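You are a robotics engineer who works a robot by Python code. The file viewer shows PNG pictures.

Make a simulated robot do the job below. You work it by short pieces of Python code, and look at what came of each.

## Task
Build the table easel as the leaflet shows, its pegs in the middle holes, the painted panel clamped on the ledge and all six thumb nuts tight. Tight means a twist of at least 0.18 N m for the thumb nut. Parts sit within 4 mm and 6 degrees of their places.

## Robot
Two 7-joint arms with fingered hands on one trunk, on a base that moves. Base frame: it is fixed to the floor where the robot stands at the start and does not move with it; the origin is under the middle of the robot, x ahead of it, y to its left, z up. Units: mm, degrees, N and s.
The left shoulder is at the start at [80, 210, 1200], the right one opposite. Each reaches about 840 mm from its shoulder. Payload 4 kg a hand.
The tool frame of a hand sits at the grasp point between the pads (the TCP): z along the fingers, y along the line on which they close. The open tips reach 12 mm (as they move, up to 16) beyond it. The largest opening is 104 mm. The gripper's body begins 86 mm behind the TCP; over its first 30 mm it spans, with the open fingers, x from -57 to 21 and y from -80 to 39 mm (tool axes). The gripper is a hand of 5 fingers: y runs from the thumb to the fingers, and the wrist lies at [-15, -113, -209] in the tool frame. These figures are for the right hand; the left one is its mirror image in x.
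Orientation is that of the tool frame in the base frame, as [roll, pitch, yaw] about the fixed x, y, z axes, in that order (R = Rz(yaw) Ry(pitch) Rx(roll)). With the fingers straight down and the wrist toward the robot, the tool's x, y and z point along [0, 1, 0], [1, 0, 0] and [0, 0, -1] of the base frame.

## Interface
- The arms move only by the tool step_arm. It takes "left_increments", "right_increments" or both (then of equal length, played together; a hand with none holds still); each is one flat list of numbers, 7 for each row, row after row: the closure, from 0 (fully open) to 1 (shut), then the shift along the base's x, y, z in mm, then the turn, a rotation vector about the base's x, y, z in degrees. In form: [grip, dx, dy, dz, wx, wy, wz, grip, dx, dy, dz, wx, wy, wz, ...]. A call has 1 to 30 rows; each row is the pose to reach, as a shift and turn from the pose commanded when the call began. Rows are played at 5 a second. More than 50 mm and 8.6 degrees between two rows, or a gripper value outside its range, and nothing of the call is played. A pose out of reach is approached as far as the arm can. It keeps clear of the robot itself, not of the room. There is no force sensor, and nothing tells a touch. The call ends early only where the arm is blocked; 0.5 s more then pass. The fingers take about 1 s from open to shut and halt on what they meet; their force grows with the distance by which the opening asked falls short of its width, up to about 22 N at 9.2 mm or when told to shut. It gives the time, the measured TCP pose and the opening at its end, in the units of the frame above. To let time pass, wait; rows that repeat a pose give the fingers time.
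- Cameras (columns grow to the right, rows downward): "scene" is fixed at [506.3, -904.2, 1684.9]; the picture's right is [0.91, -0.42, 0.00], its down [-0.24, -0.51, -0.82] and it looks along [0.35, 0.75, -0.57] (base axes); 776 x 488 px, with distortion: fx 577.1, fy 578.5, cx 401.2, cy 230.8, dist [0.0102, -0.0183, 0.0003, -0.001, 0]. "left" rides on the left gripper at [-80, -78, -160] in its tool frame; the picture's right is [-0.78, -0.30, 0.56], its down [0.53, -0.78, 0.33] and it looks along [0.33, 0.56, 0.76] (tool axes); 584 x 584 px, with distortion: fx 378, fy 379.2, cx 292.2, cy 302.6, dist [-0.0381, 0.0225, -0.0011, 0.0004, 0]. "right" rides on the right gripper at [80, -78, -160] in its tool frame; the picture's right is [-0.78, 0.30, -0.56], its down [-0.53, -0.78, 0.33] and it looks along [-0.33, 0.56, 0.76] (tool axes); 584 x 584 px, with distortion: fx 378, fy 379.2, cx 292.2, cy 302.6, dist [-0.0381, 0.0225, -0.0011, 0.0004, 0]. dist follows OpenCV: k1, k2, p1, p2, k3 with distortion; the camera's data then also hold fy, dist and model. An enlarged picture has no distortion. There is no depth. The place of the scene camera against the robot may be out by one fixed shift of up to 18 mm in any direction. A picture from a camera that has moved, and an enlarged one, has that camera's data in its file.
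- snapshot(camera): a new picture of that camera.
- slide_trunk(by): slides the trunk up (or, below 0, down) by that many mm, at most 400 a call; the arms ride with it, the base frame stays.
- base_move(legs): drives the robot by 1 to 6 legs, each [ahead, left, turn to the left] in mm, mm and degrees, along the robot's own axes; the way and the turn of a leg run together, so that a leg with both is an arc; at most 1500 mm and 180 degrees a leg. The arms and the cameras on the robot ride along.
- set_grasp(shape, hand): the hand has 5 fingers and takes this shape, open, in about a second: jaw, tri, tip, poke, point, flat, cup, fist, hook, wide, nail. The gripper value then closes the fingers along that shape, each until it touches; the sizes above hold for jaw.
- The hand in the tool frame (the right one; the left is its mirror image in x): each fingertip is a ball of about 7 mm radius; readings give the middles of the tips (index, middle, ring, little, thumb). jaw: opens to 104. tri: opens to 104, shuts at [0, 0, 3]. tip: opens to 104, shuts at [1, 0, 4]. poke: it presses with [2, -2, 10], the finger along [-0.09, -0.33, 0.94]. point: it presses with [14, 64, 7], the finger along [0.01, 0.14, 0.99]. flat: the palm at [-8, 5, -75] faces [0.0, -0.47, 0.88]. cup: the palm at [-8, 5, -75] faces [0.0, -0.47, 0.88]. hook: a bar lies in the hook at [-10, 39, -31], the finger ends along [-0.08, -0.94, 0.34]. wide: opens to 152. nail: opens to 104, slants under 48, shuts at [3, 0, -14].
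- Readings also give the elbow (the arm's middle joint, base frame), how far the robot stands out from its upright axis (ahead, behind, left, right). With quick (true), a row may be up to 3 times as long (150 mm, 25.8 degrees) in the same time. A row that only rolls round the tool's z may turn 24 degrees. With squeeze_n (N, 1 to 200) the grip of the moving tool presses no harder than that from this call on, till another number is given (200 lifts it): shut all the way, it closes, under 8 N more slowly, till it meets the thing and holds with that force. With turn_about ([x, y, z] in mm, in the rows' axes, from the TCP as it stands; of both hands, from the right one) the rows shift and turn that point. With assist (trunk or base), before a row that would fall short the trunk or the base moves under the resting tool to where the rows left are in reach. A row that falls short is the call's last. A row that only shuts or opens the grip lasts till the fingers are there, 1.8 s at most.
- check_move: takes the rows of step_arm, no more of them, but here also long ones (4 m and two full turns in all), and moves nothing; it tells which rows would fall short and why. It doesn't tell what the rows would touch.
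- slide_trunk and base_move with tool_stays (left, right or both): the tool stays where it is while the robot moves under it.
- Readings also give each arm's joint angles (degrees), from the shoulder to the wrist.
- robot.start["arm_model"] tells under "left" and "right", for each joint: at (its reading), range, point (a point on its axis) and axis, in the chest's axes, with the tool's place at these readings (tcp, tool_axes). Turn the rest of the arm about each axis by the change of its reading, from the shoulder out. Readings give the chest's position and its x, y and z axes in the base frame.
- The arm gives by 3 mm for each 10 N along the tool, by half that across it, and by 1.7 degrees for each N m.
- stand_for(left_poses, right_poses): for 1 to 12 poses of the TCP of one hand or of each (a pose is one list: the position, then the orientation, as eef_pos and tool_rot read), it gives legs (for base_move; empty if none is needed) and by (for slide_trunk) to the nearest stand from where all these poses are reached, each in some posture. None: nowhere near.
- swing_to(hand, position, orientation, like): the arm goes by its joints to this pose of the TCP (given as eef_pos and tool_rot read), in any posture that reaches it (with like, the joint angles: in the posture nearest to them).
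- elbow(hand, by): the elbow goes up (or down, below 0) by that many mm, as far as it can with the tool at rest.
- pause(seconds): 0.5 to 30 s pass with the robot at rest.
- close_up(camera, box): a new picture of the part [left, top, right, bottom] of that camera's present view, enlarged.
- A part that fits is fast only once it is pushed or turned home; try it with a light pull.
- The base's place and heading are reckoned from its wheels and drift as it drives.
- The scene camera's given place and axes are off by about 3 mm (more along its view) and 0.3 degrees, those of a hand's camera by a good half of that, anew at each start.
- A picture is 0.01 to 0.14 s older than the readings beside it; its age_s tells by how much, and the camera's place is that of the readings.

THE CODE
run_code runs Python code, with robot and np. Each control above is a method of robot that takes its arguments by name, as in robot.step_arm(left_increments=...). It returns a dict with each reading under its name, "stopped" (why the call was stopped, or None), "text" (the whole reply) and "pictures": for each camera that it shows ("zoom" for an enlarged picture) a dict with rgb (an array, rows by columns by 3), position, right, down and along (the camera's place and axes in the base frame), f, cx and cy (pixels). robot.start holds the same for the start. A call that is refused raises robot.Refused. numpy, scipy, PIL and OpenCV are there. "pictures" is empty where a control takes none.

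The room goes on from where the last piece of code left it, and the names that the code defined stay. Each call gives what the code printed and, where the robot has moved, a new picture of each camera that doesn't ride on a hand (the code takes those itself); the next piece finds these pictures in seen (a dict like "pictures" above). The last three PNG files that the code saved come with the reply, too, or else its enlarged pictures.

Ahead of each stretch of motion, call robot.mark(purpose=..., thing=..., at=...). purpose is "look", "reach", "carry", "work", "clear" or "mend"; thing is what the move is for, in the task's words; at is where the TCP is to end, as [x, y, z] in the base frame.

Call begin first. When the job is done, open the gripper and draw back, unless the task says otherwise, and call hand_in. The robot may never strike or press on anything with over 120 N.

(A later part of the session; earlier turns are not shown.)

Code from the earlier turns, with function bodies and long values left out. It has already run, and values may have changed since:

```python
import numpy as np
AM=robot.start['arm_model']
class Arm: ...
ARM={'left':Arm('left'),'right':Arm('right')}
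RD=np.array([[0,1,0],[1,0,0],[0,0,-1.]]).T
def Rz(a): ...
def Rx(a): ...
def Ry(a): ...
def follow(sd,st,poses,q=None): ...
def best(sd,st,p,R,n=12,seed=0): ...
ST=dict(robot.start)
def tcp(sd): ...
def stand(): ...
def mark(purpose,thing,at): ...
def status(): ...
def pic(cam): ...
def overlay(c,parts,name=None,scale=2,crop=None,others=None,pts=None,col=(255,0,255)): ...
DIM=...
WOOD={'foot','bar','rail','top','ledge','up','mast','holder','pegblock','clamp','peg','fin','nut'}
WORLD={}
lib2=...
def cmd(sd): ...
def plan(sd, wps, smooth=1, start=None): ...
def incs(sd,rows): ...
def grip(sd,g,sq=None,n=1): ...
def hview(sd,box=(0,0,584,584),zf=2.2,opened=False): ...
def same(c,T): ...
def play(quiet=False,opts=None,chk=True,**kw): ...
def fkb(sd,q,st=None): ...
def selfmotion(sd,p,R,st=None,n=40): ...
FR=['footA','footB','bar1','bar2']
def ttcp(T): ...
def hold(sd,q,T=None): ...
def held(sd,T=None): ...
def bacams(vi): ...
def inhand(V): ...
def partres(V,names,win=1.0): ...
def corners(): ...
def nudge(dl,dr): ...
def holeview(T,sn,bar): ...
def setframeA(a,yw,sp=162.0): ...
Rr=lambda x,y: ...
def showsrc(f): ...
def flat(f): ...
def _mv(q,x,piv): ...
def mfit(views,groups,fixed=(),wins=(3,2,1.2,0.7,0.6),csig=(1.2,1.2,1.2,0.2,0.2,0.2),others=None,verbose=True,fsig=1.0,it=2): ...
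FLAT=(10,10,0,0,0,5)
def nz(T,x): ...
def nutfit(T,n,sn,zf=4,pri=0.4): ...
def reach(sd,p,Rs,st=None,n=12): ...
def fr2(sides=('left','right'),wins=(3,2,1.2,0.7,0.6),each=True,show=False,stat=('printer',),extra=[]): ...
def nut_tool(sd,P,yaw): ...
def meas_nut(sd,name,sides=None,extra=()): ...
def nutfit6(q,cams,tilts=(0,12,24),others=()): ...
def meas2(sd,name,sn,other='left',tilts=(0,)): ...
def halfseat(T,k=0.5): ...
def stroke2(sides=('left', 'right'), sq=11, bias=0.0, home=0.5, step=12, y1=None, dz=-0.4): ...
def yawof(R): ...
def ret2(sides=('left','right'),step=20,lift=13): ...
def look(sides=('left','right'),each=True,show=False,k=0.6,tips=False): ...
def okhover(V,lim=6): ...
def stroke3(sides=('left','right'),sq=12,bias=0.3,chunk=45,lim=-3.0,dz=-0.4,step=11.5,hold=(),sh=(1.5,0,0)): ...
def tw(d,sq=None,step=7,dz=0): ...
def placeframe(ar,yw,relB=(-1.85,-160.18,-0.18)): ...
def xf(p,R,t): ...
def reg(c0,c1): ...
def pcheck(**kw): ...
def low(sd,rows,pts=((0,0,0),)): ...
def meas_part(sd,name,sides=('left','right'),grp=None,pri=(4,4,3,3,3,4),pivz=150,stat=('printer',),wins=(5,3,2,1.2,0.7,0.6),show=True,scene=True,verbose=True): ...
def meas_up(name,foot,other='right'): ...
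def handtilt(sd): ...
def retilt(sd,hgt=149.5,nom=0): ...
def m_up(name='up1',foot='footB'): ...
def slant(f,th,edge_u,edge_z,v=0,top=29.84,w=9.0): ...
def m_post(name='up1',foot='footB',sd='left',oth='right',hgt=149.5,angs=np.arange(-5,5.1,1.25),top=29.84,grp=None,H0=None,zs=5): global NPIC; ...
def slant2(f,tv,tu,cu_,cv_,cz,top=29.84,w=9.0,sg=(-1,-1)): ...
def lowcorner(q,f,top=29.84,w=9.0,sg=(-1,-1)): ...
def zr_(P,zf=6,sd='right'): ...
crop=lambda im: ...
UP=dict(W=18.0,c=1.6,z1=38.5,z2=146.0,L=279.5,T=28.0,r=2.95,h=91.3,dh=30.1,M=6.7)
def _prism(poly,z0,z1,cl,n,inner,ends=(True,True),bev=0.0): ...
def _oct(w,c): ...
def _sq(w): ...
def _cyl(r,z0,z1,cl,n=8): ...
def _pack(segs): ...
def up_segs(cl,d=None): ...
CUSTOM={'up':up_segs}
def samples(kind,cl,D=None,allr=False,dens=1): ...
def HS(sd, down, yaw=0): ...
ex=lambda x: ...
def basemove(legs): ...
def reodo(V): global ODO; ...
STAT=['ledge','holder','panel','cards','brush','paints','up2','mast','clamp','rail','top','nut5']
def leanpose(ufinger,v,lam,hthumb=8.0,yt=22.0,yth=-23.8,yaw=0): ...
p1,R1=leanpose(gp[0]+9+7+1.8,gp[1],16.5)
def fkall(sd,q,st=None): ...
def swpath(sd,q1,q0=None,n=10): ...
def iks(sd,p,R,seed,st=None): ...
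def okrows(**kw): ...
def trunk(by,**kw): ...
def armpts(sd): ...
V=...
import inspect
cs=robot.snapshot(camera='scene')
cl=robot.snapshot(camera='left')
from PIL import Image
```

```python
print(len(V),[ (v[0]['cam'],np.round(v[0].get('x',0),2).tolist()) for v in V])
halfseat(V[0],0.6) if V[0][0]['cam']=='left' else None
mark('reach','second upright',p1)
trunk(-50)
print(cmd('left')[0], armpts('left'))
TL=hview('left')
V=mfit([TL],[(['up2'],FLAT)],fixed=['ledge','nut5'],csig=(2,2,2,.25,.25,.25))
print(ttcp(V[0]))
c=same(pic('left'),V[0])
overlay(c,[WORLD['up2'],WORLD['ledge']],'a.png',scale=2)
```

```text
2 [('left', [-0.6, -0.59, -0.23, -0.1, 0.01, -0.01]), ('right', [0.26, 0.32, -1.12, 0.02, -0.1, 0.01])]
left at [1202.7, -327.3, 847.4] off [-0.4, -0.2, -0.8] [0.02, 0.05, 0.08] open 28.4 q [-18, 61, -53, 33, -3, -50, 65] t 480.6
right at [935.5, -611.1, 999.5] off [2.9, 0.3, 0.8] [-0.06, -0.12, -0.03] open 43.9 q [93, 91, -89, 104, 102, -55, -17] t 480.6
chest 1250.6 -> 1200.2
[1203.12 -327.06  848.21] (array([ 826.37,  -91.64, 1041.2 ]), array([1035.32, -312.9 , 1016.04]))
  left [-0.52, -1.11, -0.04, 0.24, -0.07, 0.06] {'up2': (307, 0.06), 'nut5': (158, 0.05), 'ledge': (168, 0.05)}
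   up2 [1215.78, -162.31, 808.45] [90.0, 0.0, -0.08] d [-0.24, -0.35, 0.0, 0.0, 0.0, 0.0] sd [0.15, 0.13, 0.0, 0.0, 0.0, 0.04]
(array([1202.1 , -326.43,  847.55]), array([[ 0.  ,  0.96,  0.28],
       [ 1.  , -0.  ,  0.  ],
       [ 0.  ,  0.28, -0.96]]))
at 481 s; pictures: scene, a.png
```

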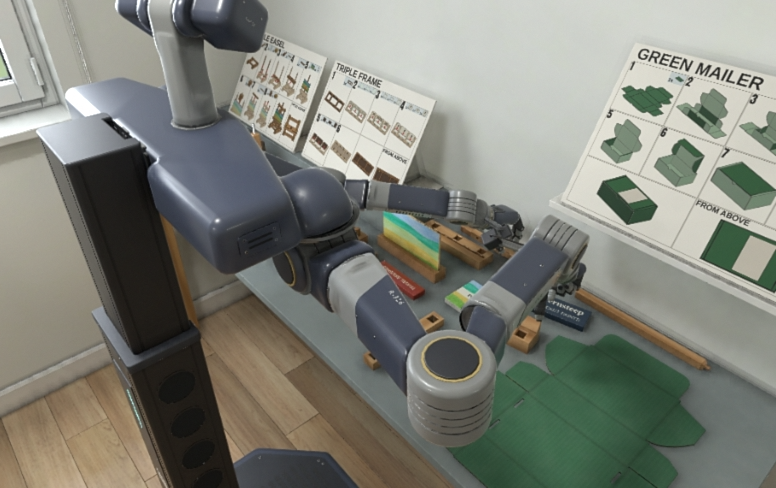

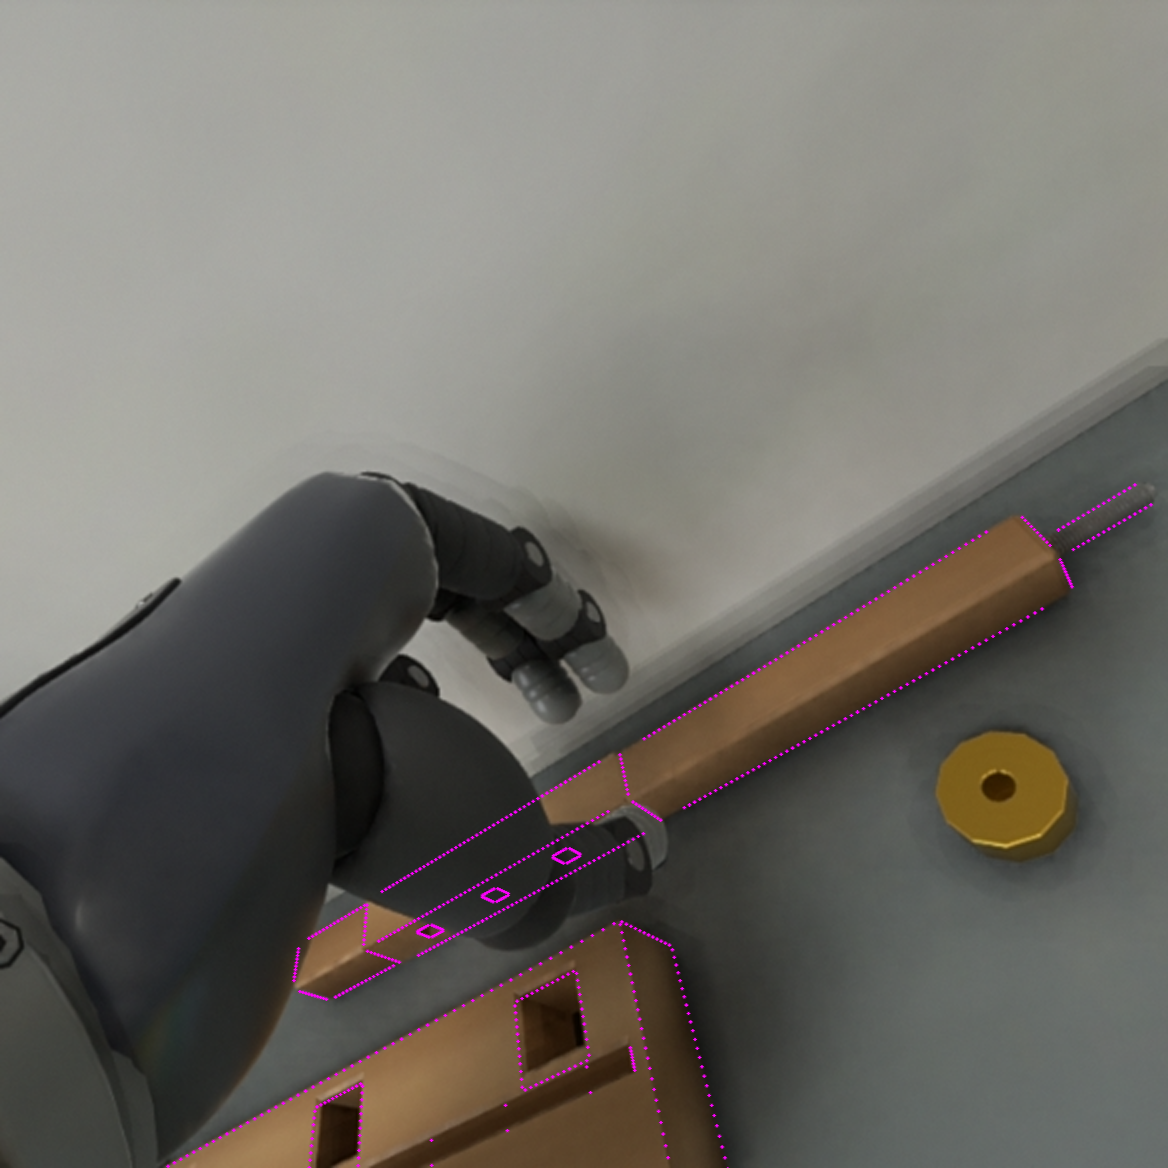

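```python
halfseat(V[0],0.6)
print(cmd('left')[0])
p1=np.array([1211.3,-330.0,817.6]); R1=Ry(-16.5)@RD
mark('reach','second upright',p1)
rows=plan('left',[(p1+[-1,0,14],R1,None,60),(p1,R1,None,30)])
play(left=rows)
TL=hview('left')
V=mfit([TL],[(['up2'],FLAT)],fixed=['ledge','nut5'],csig=(2,2,2,.25,.25,.25))
print(ttcp(V[0])[0], ST['left_fingertips'])
c=same(pic('left'),V[0])
overlay(c,[WORLD['up2'],WORLD['ledge']],'a.png',scale=2)
```

```text
[1202.5  -326.69  847.81]
left at [1212.7, -330.5, 820.3] off [1.4, -0.5, 2.7] [0.0, -0.2, 0.01] open 28.4 q [-23, 62, -53, 21, -4, -42, 69] t 482.0
  left [-0.14, -0.08, 0.49, 0.17, -0.08, 0.08] {'up2': (238, 0.04), 'nut5': (162, 0.05), 'ledge': (135, 0.11)}
   up2 [1215.81, -162.28, 808.45] [90.0, 0.0, -0.07] d [0.03, 0.02, 0.0, 0.0, 0.0, 0.01] sd [0.21, 0.15, 0.0, 0.0, 0.0, 0.06]
[1211.03 -329.85  819.04] [[-7.0, 21.3, 4.3], [8.6, 21.7, 4.1], [24.6, -7.4, -55.0], [36.2, -7.4, -61.6], [0.2, -23.5, 2.9]]
at 482 s; pictures: scene, a.png
```

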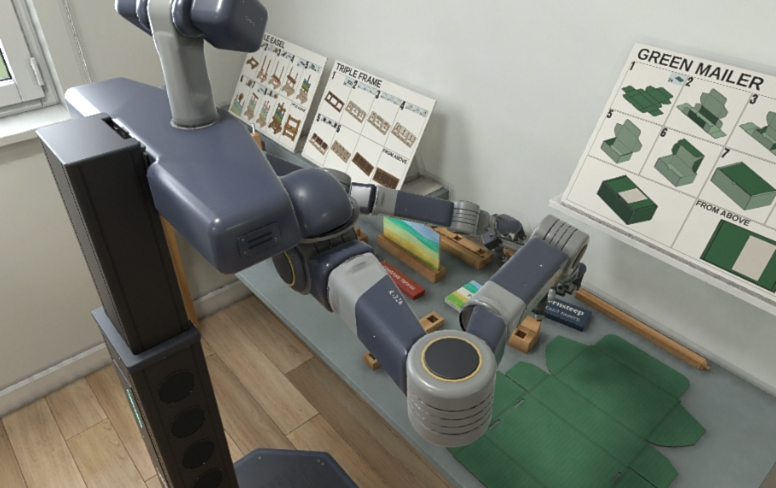

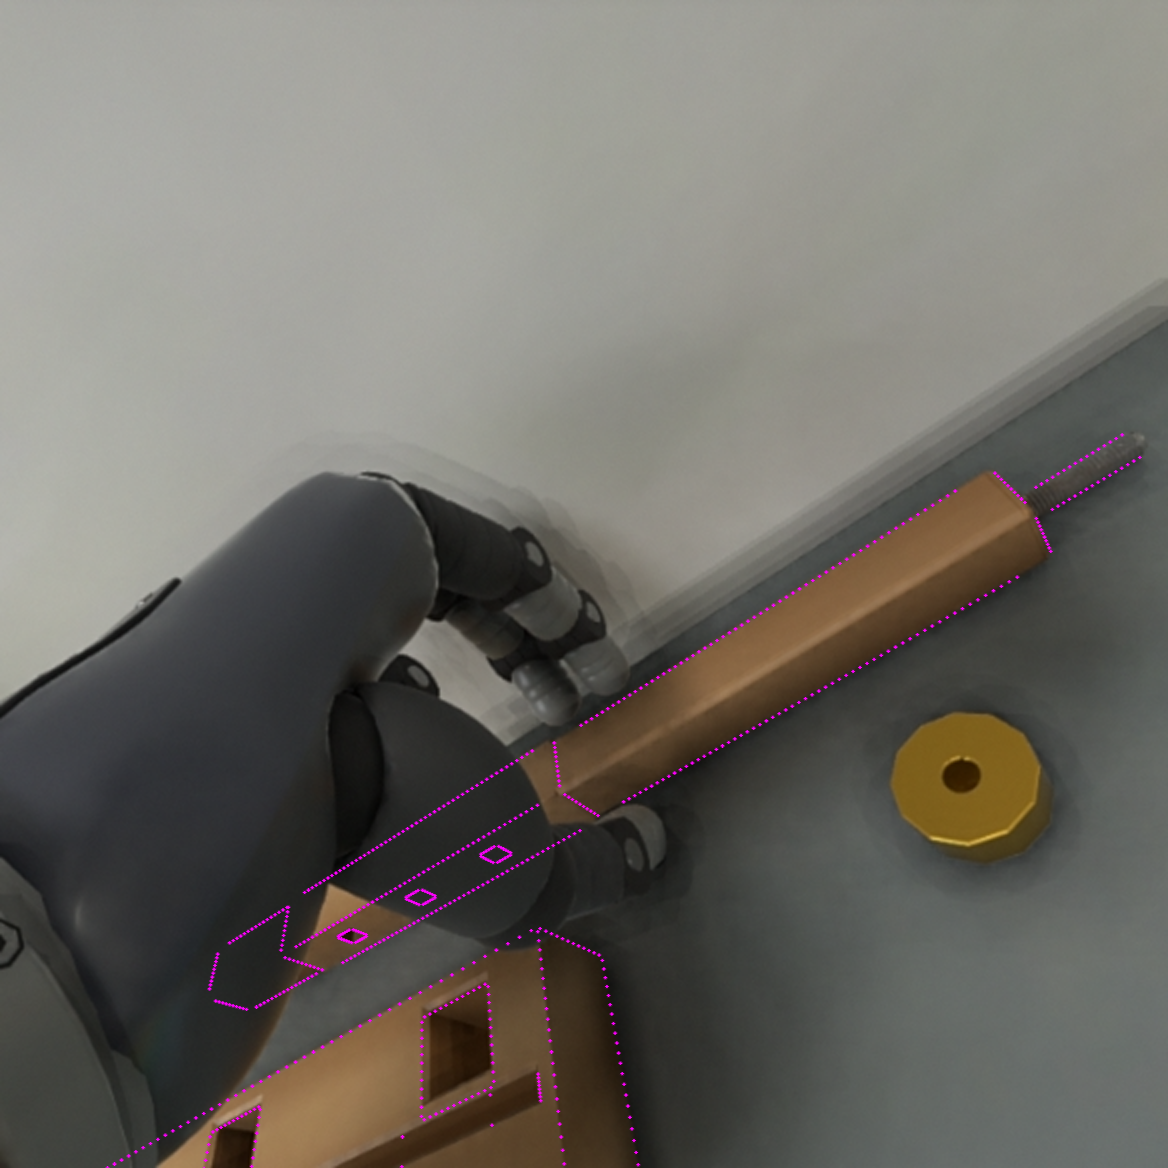

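```python
halfseat(V[0],0.6); print(cmd('left')[0])
for lam,u,z in [(9,1205.5,814),(7,1203,813.4),(7,1200,813.4),(5,1201,812.8),(5,1197,812.8)]:
    rows=plan('left',[([1207.3,-330,815.5],Ry(-11)@RD,None,30,15),([u,-330,z],Ry(-lam)@RD,None,30,15)])
    print(lam,u,end=' '); pcheck(left=rows)
print(ST.keys())
```

```text
[1211.14 -329.91  818.47]
9 1205.5 4 every row is in reach
left fingertips at the last pose, as now bent (base frame): [[1265.0, 28.0, 813.0], [1260.0, 44.0, 813.0], [1219.0, 48.0, 867.0], [1214.0, 58.0, 874.0], [1220.0, 22.0, 807.0]]
7 1203 5 every row is in reach
left fingertips at the last pose, as now bent (base frame): [[1262.0, 27.0, 812.0], [1258.0, 43.0, 812.0], [1218.0, 48.0, 867.0], [1213.0, 58.0, 874.0], [1217.0, 21.0, 807.0]]
7 1200 5 every row is in reach
left fingertips at the last pose, as now bent (base frame): [[1260.0, 26.0, 812.0], [1255.0, 42.0, 812.0], [1215.0, 47.0, 867.0], [1210.0, 57.0, 874.0], [1214.0, 21.0, 807.0]]
5 1201 5 every row is in reach
left fingertips at the last pose, as now bent (base frame): [[1261.0, 26.0, 811.0], [1256.0, 42.0, 811.0], [1218.0, 48.0, 867.0], [1213.0, 58.0, 874.0], [1215.0, 21.0, 807.0]]
5 1197 5 every row is in reach
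left fingertips at the last pose, as now bent (base frame): [[1257.0, 25.0, 811.0], [1252.0, 41.0, 811.0], [1214.0, 47.0, 867.0], [1210.0, 57.0, 874.0], [1211.0, 20.0, 807.0]]
dict_keys(['stopped', 'text', 't', 'left_eef_pos', 'left_tool_rot', 'left_opening', 'left_shape', 'left_fingertips', 'left_joint angles', 'left_elbow', 'right_eef_pos', 'right_tool_rot', 'right_opening', 'right_shape', 'right_fingertips', 'right_joint angles', 'right_elbow', 'trunk travel left (down, up)', 'robot x, y, heading', 'stands out', 'chest position', 'chest axes', 'pictures', 'arm_model', "right joints allow a turn about the tool's z of", 'left hand out of reach, approached as far as the arm can', "left joints allow a turn about the tool's z of", 'right hand out of reach, approached as far as the arm can'])
at 482 s; pictures: scene
```

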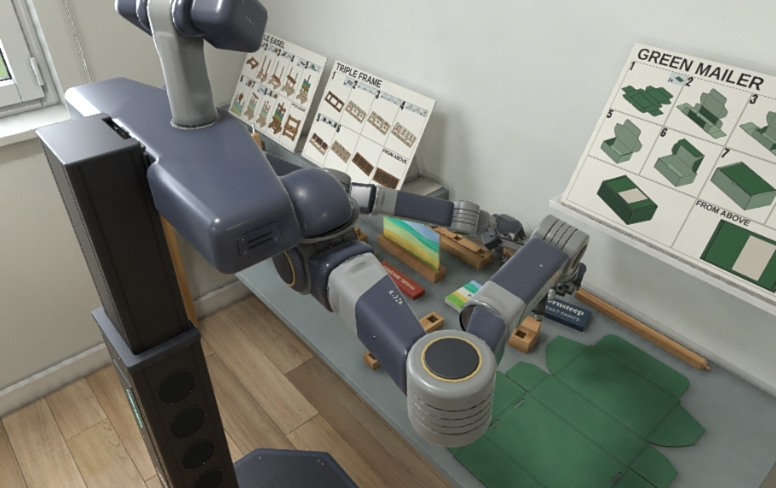

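```python
mark('reach','second upright',[1200,-330,812.8])
rows=plan('left',[([1207.3,-330,815.3],Ry(-11)@RD,None,30,15),([1200.5,-330,812.6],Ry(-5)@RD,None,30,15)])
play(left=rows)
grip('left',1.0,12)
TL=hview('left')
q=WORLD['up2']; q.p[0]=1198.5
V=mfit([TL],[(['up2'],(8,3,1,2,4,4),WORLD['up2'].w([0,0,168]))],fixed=['ledge','nut5'],csig=(2,2,2,.25,.25,.25),wins=(6,4,2,1.2,.7,.6))
print(ttcp(V[0])[0], ST['left_fingertips'])
c=same(pic('left'),V[0])
overlay(c,[WORLD['up2'],WORLD['ledge']],'a.png',scale=2)
```

```text
left at [1201.9, -330.7, 813.6] off [1.4, -0.7, 1.0] [-0.2, -0.1, 0.01] open 28.9 q [-28, 69, -44, 7, 9, -42, 51] t 483.5
left at [1200.5, -331.9, 814.5] off [0.0, -1.9, 1.9] [-0.1, 0.1, 0.01] open 11.2 q [-28, 70, -44, 6, 9, -42, 51] t 485.0
  tips [[-8.1, 10.8, 4.1], [8.8, 13.4, 5.1], [25.0, -6.9, -60.2], [35.0, -7.8, -66.2], [-0.4, -16.2, 2.5]]
  left [-0.22, -0.76, -0.18, 0.15, 0.01, 0.02] {'up2': (104, 0.24), 'nut5': (160, 0.04), 'ledge': (140, 0.06)}
   up2 [1203.1, -162.24, 809.36] [89.96, -5.36, -2.53] d [-2.62, 0.21, 1.02, -0.16, -5.36, -2.46] sd [0.2, 0.17, 0.43, 0.6, 1.04, 0.24]
[1200.06 -331.56  813.06] [[-8.1, 10.8, 4.1], [8.8, 13.4, 5.1], [25.0, -6.9, -60.2], [35.0, -7.8, -66.2], [-0.4, -16.2, 2.5]]
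at 485 s; pictures: scene, a.png
```

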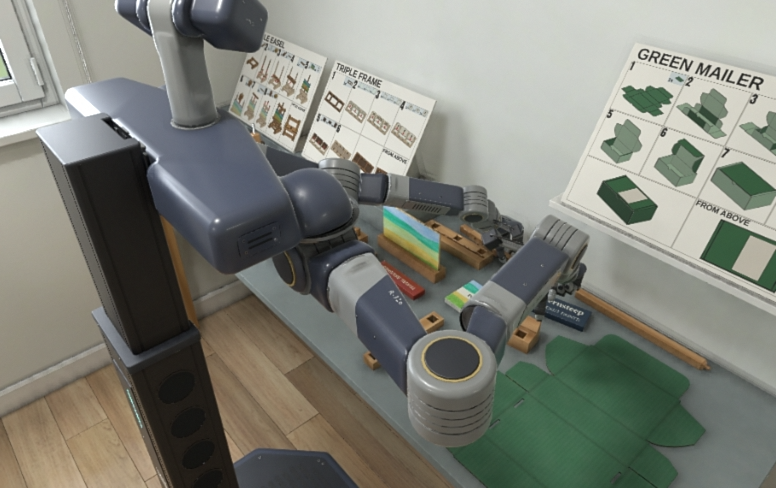

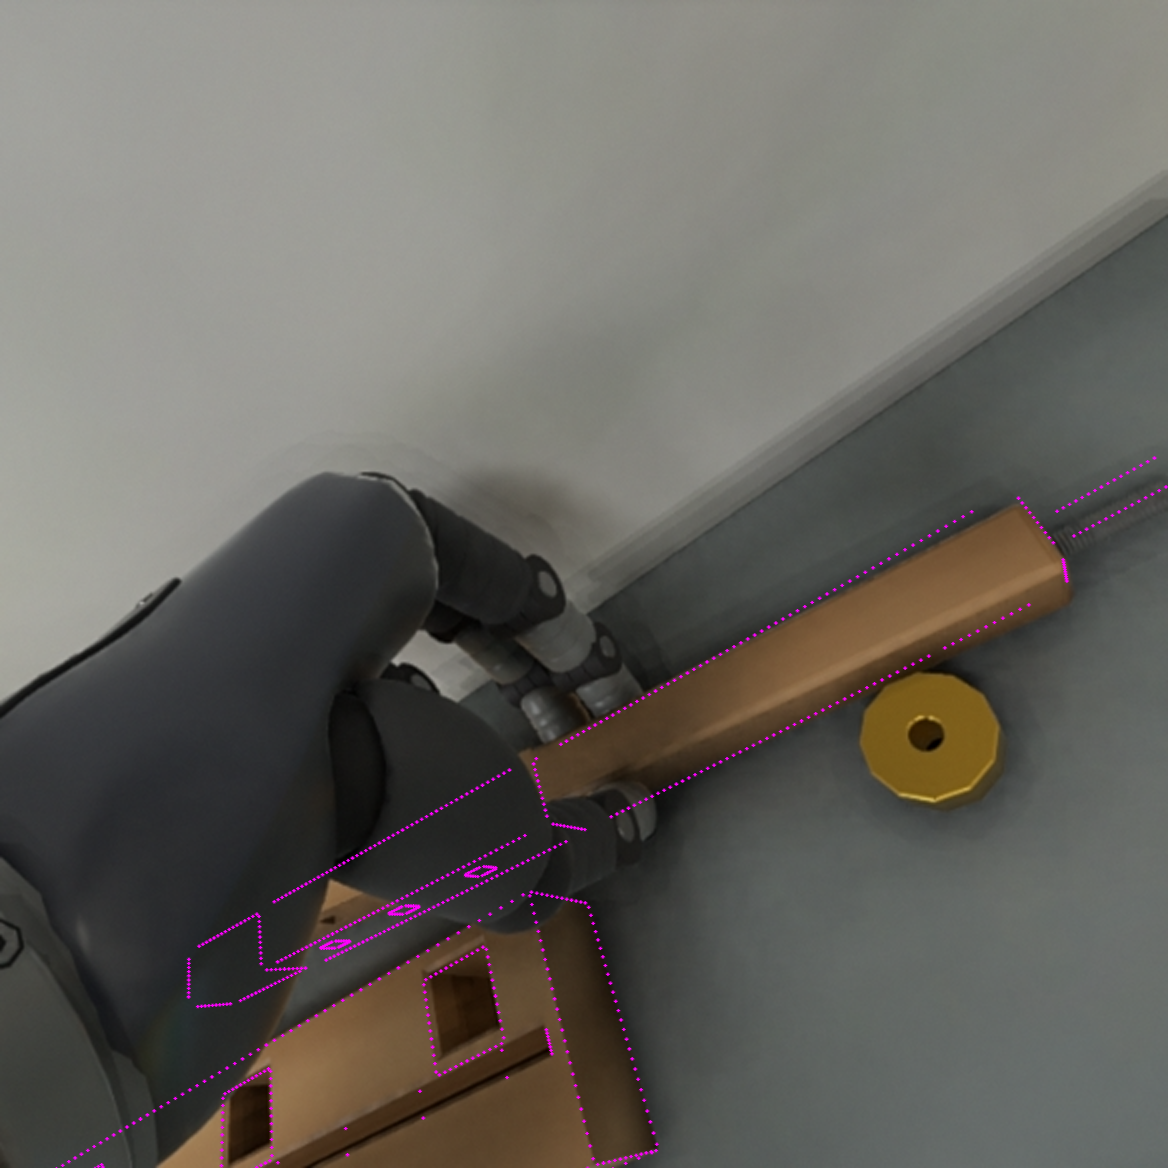

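```python
q=WORLD['up2']; g=np.array([1198,-331.3,809]); q.R=Rz(-7)@Rx(90); q.p=g-q.R@[0,0,170]
V=mfit([TL],[(['up2'],(3,3,1,2,5,4),g)],fixed=['ledge','nut5'],csig=(2,2,2,.25,.25,.25),wins=(5,3,2,1.2,.7,.6))
hold('left',WORLD['up2'],V[0])
c=same(pic('left'),V[0])
overlay(c,[WORLD['up2'],WORLD['ledge']],'a.png',scale=2)
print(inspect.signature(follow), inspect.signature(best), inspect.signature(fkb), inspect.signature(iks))
p0,R0=cmd('left')
wA=[(p0+[-3,0,22],None,None,50),([1150,-325,910],Ry(-12)@RD,None,180,25),([1040,-270,1020],Ry(-22)@RD,None,220,25),([920,-80,1140],Ry(-38)@RD,None,240,25),([915,20,1175],Ry(-42)@RD,None,200,25)]
rowsA=plan('left',wA); pcheck(left=rowsA)
ow=rowsA[-1]
wB=[([880,60,1160],Rx(-40)@Ry(-22)@RD,None,120,35),([883,83,1030],Rx(-90)@RD,None,120,35)]
rowsB=plan('left',wB,start=ow); pcheck(left=rowsA+rowsB)
```

```text
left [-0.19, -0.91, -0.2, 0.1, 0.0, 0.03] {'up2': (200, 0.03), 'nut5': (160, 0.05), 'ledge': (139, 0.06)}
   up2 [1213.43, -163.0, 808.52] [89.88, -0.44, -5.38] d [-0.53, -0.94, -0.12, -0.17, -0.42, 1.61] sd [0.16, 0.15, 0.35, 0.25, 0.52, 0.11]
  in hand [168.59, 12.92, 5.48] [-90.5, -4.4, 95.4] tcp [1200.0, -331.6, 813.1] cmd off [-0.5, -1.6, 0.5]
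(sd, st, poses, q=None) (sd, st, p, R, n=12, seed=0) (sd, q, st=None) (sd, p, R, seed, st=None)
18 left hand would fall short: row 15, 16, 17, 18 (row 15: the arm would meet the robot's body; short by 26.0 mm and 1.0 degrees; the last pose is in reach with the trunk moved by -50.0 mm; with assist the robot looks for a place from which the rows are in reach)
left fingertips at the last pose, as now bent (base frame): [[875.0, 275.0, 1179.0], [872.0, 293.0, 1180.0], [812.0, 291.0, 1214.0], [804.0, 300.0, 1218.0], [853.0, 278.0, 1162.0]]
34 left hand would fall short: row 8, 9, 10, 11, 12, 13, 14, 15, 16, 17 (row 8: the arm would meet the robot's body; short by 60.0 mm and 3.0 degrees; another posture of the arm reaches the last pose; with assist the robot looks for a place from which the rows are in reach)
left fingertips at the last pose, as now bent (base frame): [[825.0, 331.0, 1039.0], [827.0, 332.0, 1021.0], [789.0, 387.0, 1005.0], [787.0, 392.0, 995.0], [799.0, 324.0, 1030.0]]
at 485 s; pictures: scene, a.png
```

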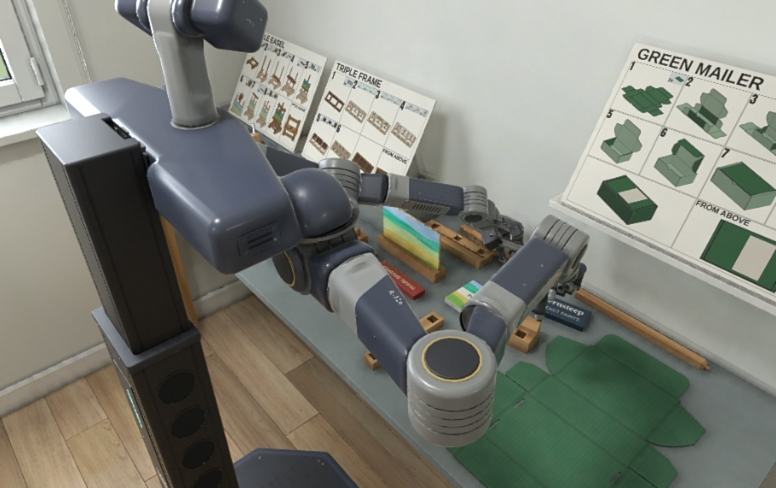

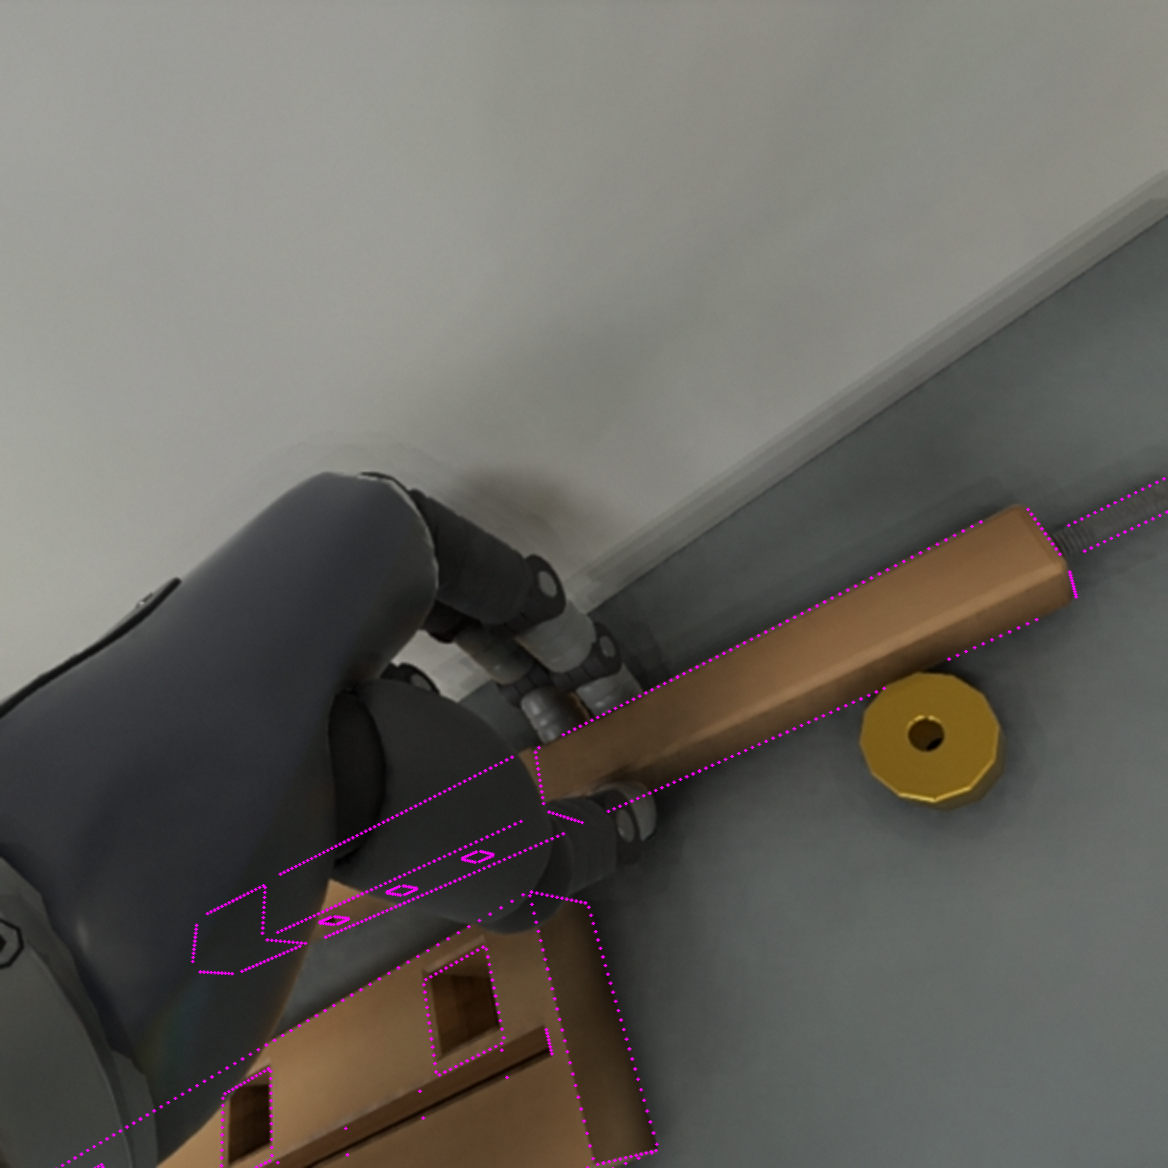

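```python
def tryp(sd,wps,start=None,show=True):
    rows=plan(sd,wps,start=start); print(len(rows),end=' ')
    a={}; n=len(rows); st=int(np.ceil(n/30))
    t=robot.check_move(**{sd+'_increments':incs(sd,rows[::-1][::st][::-1])})['text'].split('\n')[0]; print(t[:230]); return rows
w0=[(p0+[-3,0,22],None,None,50)]
opts={
'A':w0+[([1150,-325,930],Rx(-10)@Ry(-8)@RD,None,180,25),([1080,-280,1080],Rx(-45)@RD,None,220,40),([960,-120,1230],Rx(-80)@RD,None,240,40),([900,70,1310],Rx(-90)@RD,None,200,40),([883,83,1030],Rx(-90)@RD,None,200,40)],
'B':w0+[([1150,-325,930],Ry(-5)@RD,None,180,25),([1040,-270,1030],RD,None,220,40),([960,-80,1150],RD,None,240,40),([930,40,1170],RD,None,200,40),([900,75,1150],Rx(-45)@RD,None,200,40),([883,83,1030],Rx(-90)@RD,None,200,40)],
'C':w0+[([1150,-325,930],Rx(-10)@Ry(-8)@RD,None,180,25),([1060,-280,1070],Rx(-30)@RD,None,220,40),([960,-100,1220],Rx(-35)@RD,None,240,40),([920,70,1250],Rx(-40)@RD,None,200,40),([883,83,1030],Rx(-90)@RD,None,200,40)],
}
for k,w in opts.items(): print(k,end=' '); tryp('left',w)
print(AM['left'] if 0 else [ (j['range']) for j in robot.start['arm_model']['left']['joints']] if 'joints' in robot.start['arm_model']['left'] else robot.start['arm_model']['left'].keys())
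```

```text
A 29 every row is in reach
B 30 every row is in reach
C 27 every row is in reach
dict_keys(['at', 'range', 'point', 'axis', 'slides', 'tcp', 'tool_axes'])
at 485 s; pictures: scene
```

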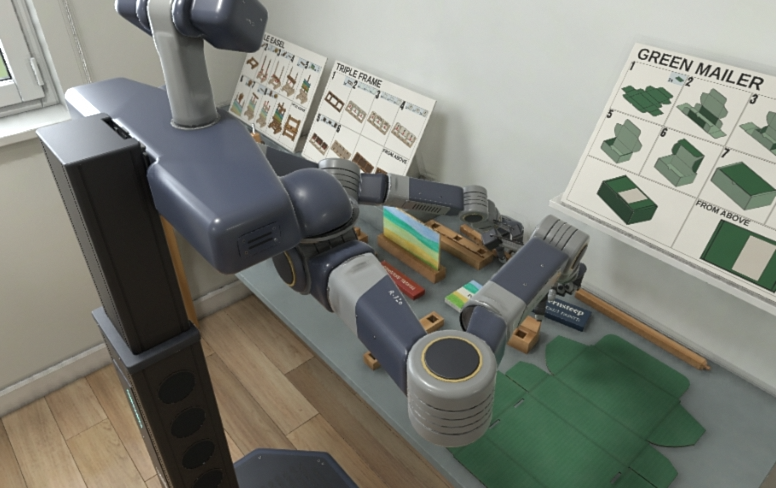

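```python
mark('carry','second upright',[1000,-180,1090])
w=w0+[([1150,-325,930],Ry(-5)@RD,None,160,25),([1050,-275,1030],RD,None,200,40),([1000,-180,1090],RD,None,200,40)]
play(left=plan('left',w))
print(armpts('left'), ST['left_fingertips'])
TL=hview('left'); q=held('left',TL)
V=mfit([TL],[(['up2'],(2,2,2,4,4,4),q.w([0,0,169]))],fixed=[],csig=(.01,.01,.01,.01,.01,.01),wins=(6,4,2,1.2,.7,.6))
hold('left',WORLD['up2'],V[0])
c=same(pic('left'),V[0]); overlay(c,[WORLD['up2'],WORLD['ledge'],WORLD['nut5']],'a.png',scale=2)
```

```text
left at [999.4, -181.4, 1087.8] off [-0.6, -1.4, -2.2] [0.0, -0.2, 0.51] open 10.6 q [13, 71, -49, 102, 35, -116, 53] t 488.3
(array([ 847.33,   50.64, 1091.4 ]), array([ 885.51, -167.43, 1296.4 ])) [[-8.1, 10.8, 4.1], [8.8, 13.4, 5.1], [24.9, -3.6, -66.2], [37.3, -6.1, -70.8], [-0.4, -16.2, 2.5]]
  left [0.0, -0.0, -0.0, -0.0, 0.0, -0.0] {'up2': (224, 0.05)}
   up2 [1007.19, -12.01, 1072.55] [87.15, 4.57, -3.76] d [0.47, -0.73, -1.7, -2.29, 0.56, 1.35] sd [0.17, 0.14, 0.41, 0.26, 0.49, 0.1]
  in hand [167.99, 9.32, 14.03] [-92.8, -4.8, 94.2] tcp [999.2, -180.1, 1086.7] cmd off [-0.8, -0.1, -3.3]
at 488 s; pictures: scene, a.png
```

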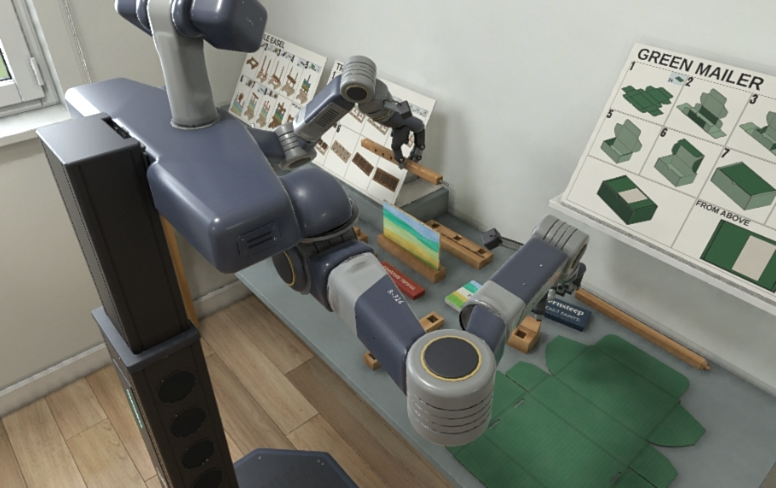

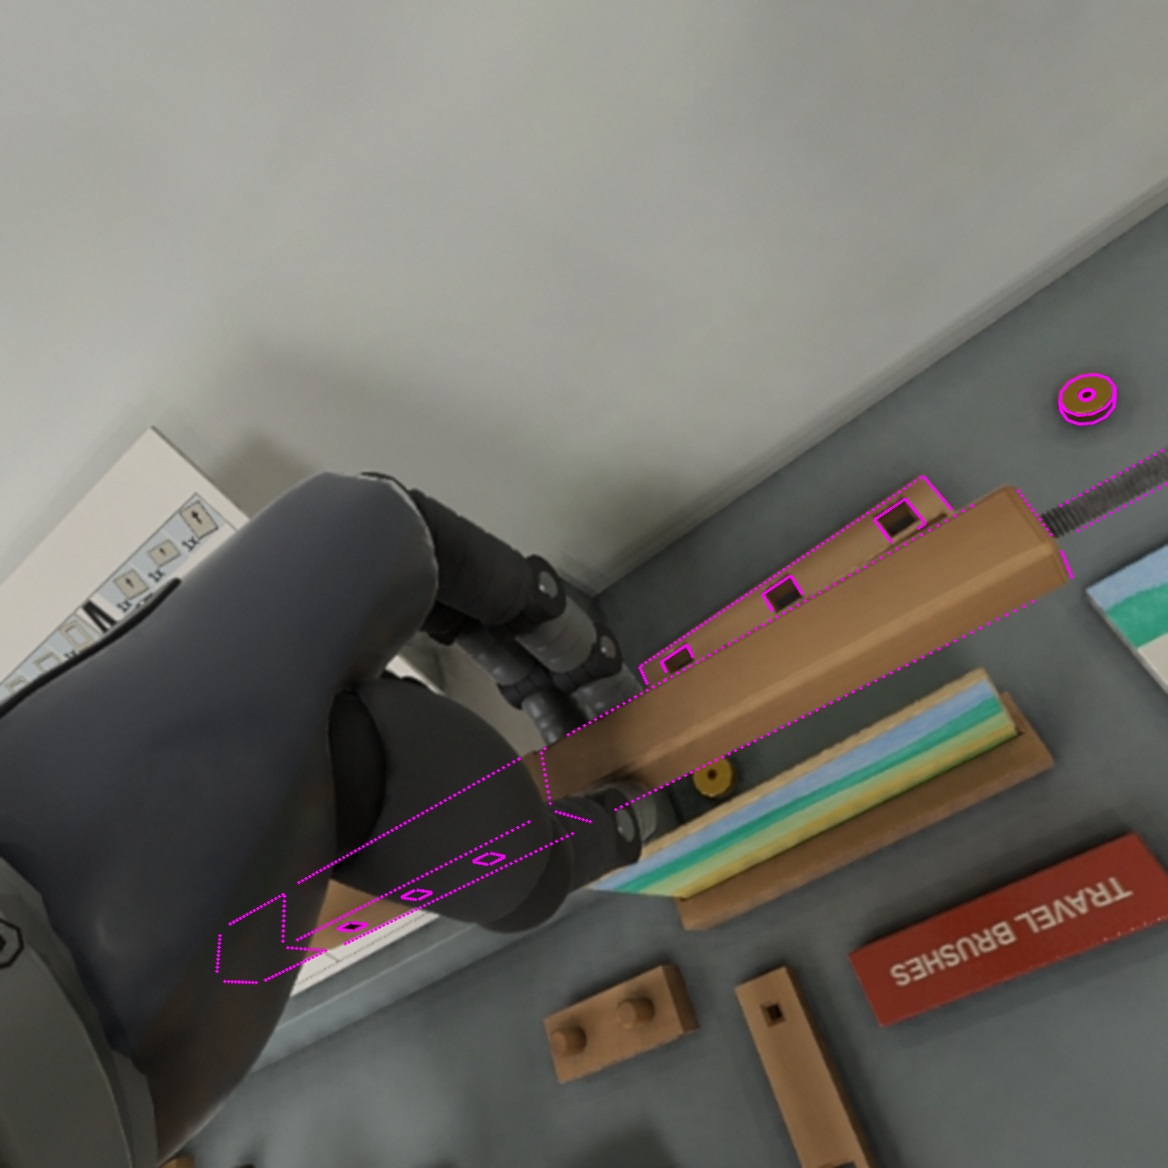

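```python
print(robot.start['arm_model']['left']['range'], ST['trunk travel left (down, up)'])
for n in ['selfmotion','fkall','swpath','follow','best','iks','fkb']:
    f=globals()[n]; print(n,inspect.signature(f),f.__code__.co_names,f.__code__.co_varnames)
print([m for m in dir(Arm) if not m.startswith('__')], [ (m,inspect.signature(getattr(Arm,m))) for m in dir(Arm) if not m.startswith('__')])
q=np.array(ST['left_joint angles']); print(fkall('left',q))
print(iks('left',*cmd('left'),q))
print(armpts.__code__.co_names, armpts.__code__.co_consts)
```

```text
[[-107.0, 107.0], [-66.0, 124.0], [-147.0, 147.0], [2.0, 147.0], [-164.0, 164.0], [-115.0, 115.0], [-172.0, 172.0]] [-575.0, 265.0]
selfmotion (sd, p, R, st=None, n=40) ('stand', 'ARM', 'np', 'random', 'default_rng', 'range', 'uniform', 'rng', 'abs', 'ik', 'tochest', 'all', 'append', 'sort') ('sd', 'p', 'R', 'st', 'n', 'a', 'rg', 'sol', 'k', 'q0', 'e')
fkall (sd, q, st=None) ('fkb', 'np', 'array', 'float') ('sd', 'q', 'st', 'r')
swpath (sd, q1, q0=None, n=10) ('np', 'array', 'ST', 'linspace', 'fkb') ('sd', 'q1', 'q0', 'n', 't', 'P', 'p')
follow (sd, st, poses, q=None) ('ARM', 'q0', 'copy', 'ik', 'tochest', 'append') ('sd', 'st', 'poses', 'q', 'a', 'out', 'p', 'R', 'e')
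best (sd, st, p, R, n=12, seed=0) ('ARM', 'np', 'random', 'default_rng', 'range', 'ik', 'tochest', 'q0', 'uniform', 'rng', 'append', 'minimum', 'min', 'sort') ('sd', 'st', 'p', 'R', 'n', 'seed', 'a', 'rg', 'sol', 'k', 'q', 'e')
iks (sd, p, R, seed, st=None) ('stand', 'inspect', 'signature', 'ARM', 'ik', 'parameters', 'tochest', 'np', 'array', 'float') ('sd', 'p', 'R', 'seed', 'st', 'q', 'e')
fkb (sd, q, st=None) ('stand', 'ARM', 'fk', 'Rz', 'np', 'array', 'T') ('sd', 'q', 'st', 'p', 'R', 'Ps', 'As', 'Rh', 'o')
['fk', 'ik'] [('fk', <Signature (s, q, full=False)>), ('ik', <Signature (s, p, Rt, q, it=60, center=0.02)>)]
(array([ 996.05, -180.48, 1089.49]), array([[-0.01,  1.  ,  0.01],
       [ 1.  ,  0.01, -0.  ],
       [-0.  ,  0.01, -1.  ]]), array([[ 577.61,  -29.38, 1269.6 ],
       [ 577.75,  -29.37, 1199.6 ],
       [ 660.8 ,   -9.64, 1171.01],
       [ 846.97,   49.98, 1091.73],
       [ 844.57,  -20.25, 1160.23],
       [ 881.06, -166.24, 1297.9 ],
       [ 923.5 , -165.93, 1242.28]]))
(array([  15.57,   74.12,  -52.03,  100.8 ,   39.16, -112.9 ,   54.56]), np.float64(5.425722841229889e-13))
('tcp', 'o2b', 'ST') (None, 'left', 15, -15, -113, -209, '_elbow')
at 488 s; pictures: none, as the robot has not moved
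```

```python
def segd(a,b,c,d):
    t=np.linspace(0,1,25)[:,None]; A=a+t*(b-a); Bq=c+t*(d-c); return np.linalg.norm(A[:,None]-Bq[None],axis=2).min()
def armclear(sd,q,obs,st=None):
    p,R,Ps=fkb(sd,np.array(q,float),st); return min(segd(x,y,np.array(o[0],float),np.array(o[1],float)) for x,y in((Ps[1],Ps[3]),(Ps[3],Ps[5]),(Ps[5],p-R[:,2]*60)) for o in obs)
def simpath(sd,rows,obs,q=None,st=None,step=2):
    q=np.array(ST[sd+'_joint angles'],float) if q is None else q
    for i,(p,R,g) in enumerate(rows):
        q,e=iks(sd,p,R,q,st)
        if i%step==0 or i==len(rows)-1: print(i,p.round().tolist(),'q',q.round().astype(int).tolist(),'e %.1f'%e,'elb',fkb(sd,q,st)[2][3].round().tolist(),'clear %.0f'%armclear(sd,q,obs,st))
    return q
U1=[([822,180.4,800],[822,180.4,1112])]
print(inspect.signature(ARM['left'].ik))
for p,R in [([1000,-180,1090],RD),([980,-130,1130],RD),([960,-80,1160],RD),([930,40,1170],RD),([980,-150,1200],Rx(-30)@RD),([950,-50,1250],Rx(-60)@RD),([900,70,1310],Rx(-90)@RD)]:
    S_=selfmotion('left',np.array(p,float),R,n=40)
    print(p)
    for s_ in S_[::max(1,len(S_)//6)]:
        q=s_[1] if isinstance(s_,tuple) else s_
        print('   ',np.round(q).astype(int).tolist(),fkb('left',q)[2][3].round().tolist(),'clear %.0f'%armclear('left',q,U1))
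```

```text
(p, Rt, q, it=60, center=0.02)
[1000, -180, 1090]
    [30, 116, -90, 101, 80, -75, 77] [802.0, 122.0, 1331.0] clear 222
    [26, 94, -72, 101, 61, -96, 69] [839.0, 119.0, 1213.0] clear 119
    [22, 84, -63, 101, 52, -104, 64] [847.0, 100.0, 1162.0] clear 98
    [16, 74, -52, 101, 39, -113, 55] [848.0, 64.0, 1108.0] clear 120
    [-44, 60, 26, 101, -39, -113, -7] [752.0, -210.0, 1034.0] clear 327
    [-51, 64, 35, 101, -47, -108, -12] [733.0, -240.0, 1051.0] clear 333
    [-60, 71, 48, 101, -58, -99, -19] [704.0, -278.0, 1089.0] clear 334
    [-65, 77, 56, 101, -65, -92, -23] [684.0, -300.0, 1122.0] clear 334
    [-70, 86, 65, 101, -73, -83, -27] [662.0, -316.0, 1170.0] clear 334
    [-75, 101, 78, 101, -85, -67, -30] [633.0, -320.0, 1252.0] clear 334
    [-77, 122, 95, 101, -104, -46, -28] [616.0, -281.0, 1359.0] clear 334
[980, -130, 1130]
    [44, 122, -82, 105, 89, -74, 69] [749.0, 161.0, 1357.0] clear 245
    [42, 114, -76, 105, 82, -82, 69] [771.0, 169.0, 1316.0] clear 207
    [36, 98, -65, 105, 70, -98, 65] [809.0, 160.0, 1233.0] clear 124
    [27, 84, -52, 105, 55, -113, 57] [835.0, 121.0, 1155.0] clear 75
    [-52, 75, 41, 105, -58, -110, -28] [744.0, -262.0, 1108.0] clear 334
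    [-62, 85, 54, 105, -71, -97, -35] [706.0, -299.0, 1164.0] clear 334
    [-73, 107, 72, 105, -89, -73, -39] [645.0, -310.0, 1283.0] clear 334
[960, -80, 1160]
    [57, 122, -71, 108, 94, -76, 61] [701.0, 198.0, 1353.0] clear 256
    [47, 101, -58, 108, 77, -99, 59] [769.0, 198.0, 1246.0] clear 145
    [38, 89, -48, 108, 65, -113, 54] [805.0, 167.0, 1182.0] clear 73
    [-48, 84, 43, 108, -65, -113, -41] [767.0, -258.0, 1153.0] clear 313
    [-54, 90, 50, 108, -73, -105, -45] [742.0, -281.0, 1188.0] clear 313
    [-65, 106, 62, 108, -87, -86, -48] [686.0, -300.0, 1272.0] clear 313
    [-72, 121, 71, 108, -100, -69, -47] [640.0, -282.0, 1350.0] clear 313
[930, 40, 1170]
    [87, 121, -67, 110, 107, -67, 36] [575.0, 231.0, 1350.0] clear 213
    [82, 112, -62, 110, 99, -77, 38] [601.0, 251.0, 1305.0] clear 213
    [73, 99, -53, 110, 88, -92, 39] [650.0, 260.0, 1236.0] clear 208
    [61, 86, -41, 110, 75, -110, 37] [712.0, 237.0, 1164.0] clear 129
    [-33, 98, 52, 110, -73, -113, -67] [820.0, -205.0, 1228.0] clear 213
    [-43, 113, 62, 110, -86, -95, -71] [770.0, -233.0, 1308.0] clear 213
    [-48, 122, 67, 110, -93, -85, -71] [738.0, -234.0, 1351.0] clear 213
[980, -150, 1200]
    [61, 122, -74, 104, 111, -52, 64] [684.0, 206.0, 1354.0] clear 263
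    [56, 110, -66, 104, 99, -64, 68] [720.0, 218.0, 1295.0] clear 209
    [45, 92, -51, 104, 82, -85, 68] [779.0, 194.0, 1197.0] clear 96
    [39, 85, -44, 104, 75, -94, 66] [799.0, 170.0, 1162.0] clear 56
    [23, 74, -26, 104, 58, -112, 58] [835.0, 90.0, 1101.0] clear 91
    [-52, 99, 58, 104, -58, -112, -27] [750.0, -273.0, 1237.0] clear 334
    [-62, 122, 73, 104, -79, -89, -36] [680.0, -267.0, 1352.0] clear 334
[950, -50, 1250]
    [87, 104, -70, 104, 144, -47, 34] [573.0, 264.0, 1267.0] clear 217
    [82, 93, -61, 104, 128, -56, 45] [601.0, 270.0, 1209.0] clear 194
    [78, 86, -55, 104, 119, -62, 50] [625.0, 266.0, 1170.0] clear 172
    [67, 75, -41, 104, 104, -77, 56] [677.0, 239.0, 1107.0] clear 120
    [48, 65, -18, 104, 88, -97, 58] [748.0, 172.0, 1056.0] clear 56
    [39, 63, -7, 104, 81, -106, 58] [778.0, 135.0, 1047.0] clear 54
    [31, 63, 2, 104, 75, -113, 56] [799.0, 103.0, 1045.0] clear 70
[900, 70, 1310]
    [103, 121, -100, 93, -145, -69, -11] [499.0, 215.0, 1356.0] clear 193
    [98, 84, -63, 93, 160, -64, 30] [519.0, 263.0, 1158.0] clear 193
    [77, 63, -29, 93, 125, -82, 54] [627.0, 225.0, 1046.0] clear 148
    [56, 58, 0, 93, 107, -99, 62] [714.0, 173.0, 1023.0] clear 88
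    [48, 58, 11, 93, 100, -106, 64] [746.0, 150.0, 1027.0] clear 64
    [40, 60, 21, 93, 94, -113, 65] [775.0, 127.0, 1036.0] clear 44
at 488 s; pictures: none, as the robot has not moved
```

```python
mark('carry','second upright',[1000,-180,1190])
trunk(100)
print(stand(), armpts('left'))
wA=[([950,-50,1200],Rx(-8)@RD,None,220,40),([915,50,1210],Rx(-15)@RD,None,200,40)]
wB=[([895,80,1150],Rx(-50)@RD,None,200,40),([883,83,1040],Rx(-90)@RD,None,200,40)]
rowsA=tryp('left',wA); tryp('left',wA+wB)
qA=simpath('left',rowsA,U1)
print(low('left',rowsA))
```

```text
left at [1000.6, -179.9, 1186.1] off [0.6, 0.1, -3.9] [0.1, -0.1, 0.51] open 10.6 q [13, 71, -49, 102, 35, -115, 53] t 490.0
right at [934.3, -610.8, 1098.3] off [1.7, 0.6, -0.4] [-0.06, -0.12, 0.07] open 43.9 q [93, 91, -89, 104, 102, -55, -18] t 490.0
chest 1199.1 -> 1300.0
[ 500.34 -238.16    0.01 1300.  ] (array([ 846.08,   53.1 , 1190.1 ]), array([ 887.07, -166.27, 1394.93]))
7 every row is in reach
17 every row is in reach
0 [992.0, -160.0, 1192.0] q [20, 73, -51, 104, 41, -113, 54] e 0.0 elb [839.0, 82.0, 1202.0] clear 135
2 [962.0, -81.0, 1198.0] q [37, 68, -45, 115, 51, -113, 48] e 0.0 elb [789.0, 146.0, 1178.0] clear 81
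4 [934.0, -5.0, 1205.0] q [51, 63, -36, 118, 61, -113, 37] e 0.0 elb [731.0, 182.0, 1151.0] clear 99
6 [915.0, 50.0, 1210.0] q [61, 61, -31, 115, 69, -113, 28] e 0.0 elb [691.0, 198.0, 1140.0] clear 132
[[[1002, 7, 1174], [986, 46, 1170], [971, 85, 1166], [956, 123, 1162], [943, 157, 1158], [931, 192, 1155], [924, 209, 1153]]]
at 490 s; pictures: scene
```

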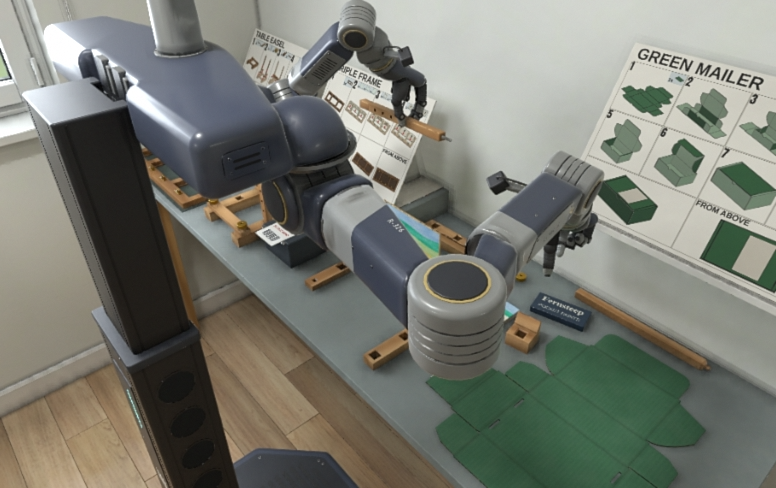

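```python
wA=[([980,-130,1228],RD,None,200,40),([958,-70,1252],RD,None,220,40),([925,45,1255],RD,None,200,40)]
rowsA=tryp('left',wA)
qA=simpath('left',rowsA,U1,step=1)
```

```text
8 every row is in reach
0 [995.0, -167.0, 1200.0] q [19, 76, -53, 102, 43, -113, 56] e 0.0 elb [846.0, 79.0, 1219.0] clear 150
1 [984.0, -140.0, 1220.0] q [25, 81, -53, 105, 51, -113, 56] e 0.0 elb [838.0, 110.0, 1244.0] clear 151
2 [972.0, -109.0, 1236.0] q [32, 84, -51, 107, 58, -113, 55] e 0.0 elb [823.0, 140.0, 1260.0] clear 153
3 [960.0, -74.0, 1249.0] q [39, 86, -48, 110, 63, -113, 53] e 0.0 elb [801.0, 169.0, 1267.0] clear 157
4 [949.0, -39.0, 1253.0] q [45, 85, -46, 112, 66, -113, 48] e 0.0 elb [777.0, 192.0, 1262.0] clear 157
5 [939.0, -5.0, 1254.0] q [52, 83, -43, 113, 68, -113, 43] e 0.0 elb [751.0, 211.0, 1252.0] clear 160
6 [930.0, 29.0, 1255.0] q [57, 81, -40, 113, 70, -113, 37] e 0.0 elb [726.0, 226.0, 1242.0] clear 168
7 [925.0, 45.0, 1255.0] q [60, 81, -39, 113, 71, -113, 35] e 0.0 elb [714.0, 231.0, 1237.0] clear 173
at 490 s; pictures: scene
```

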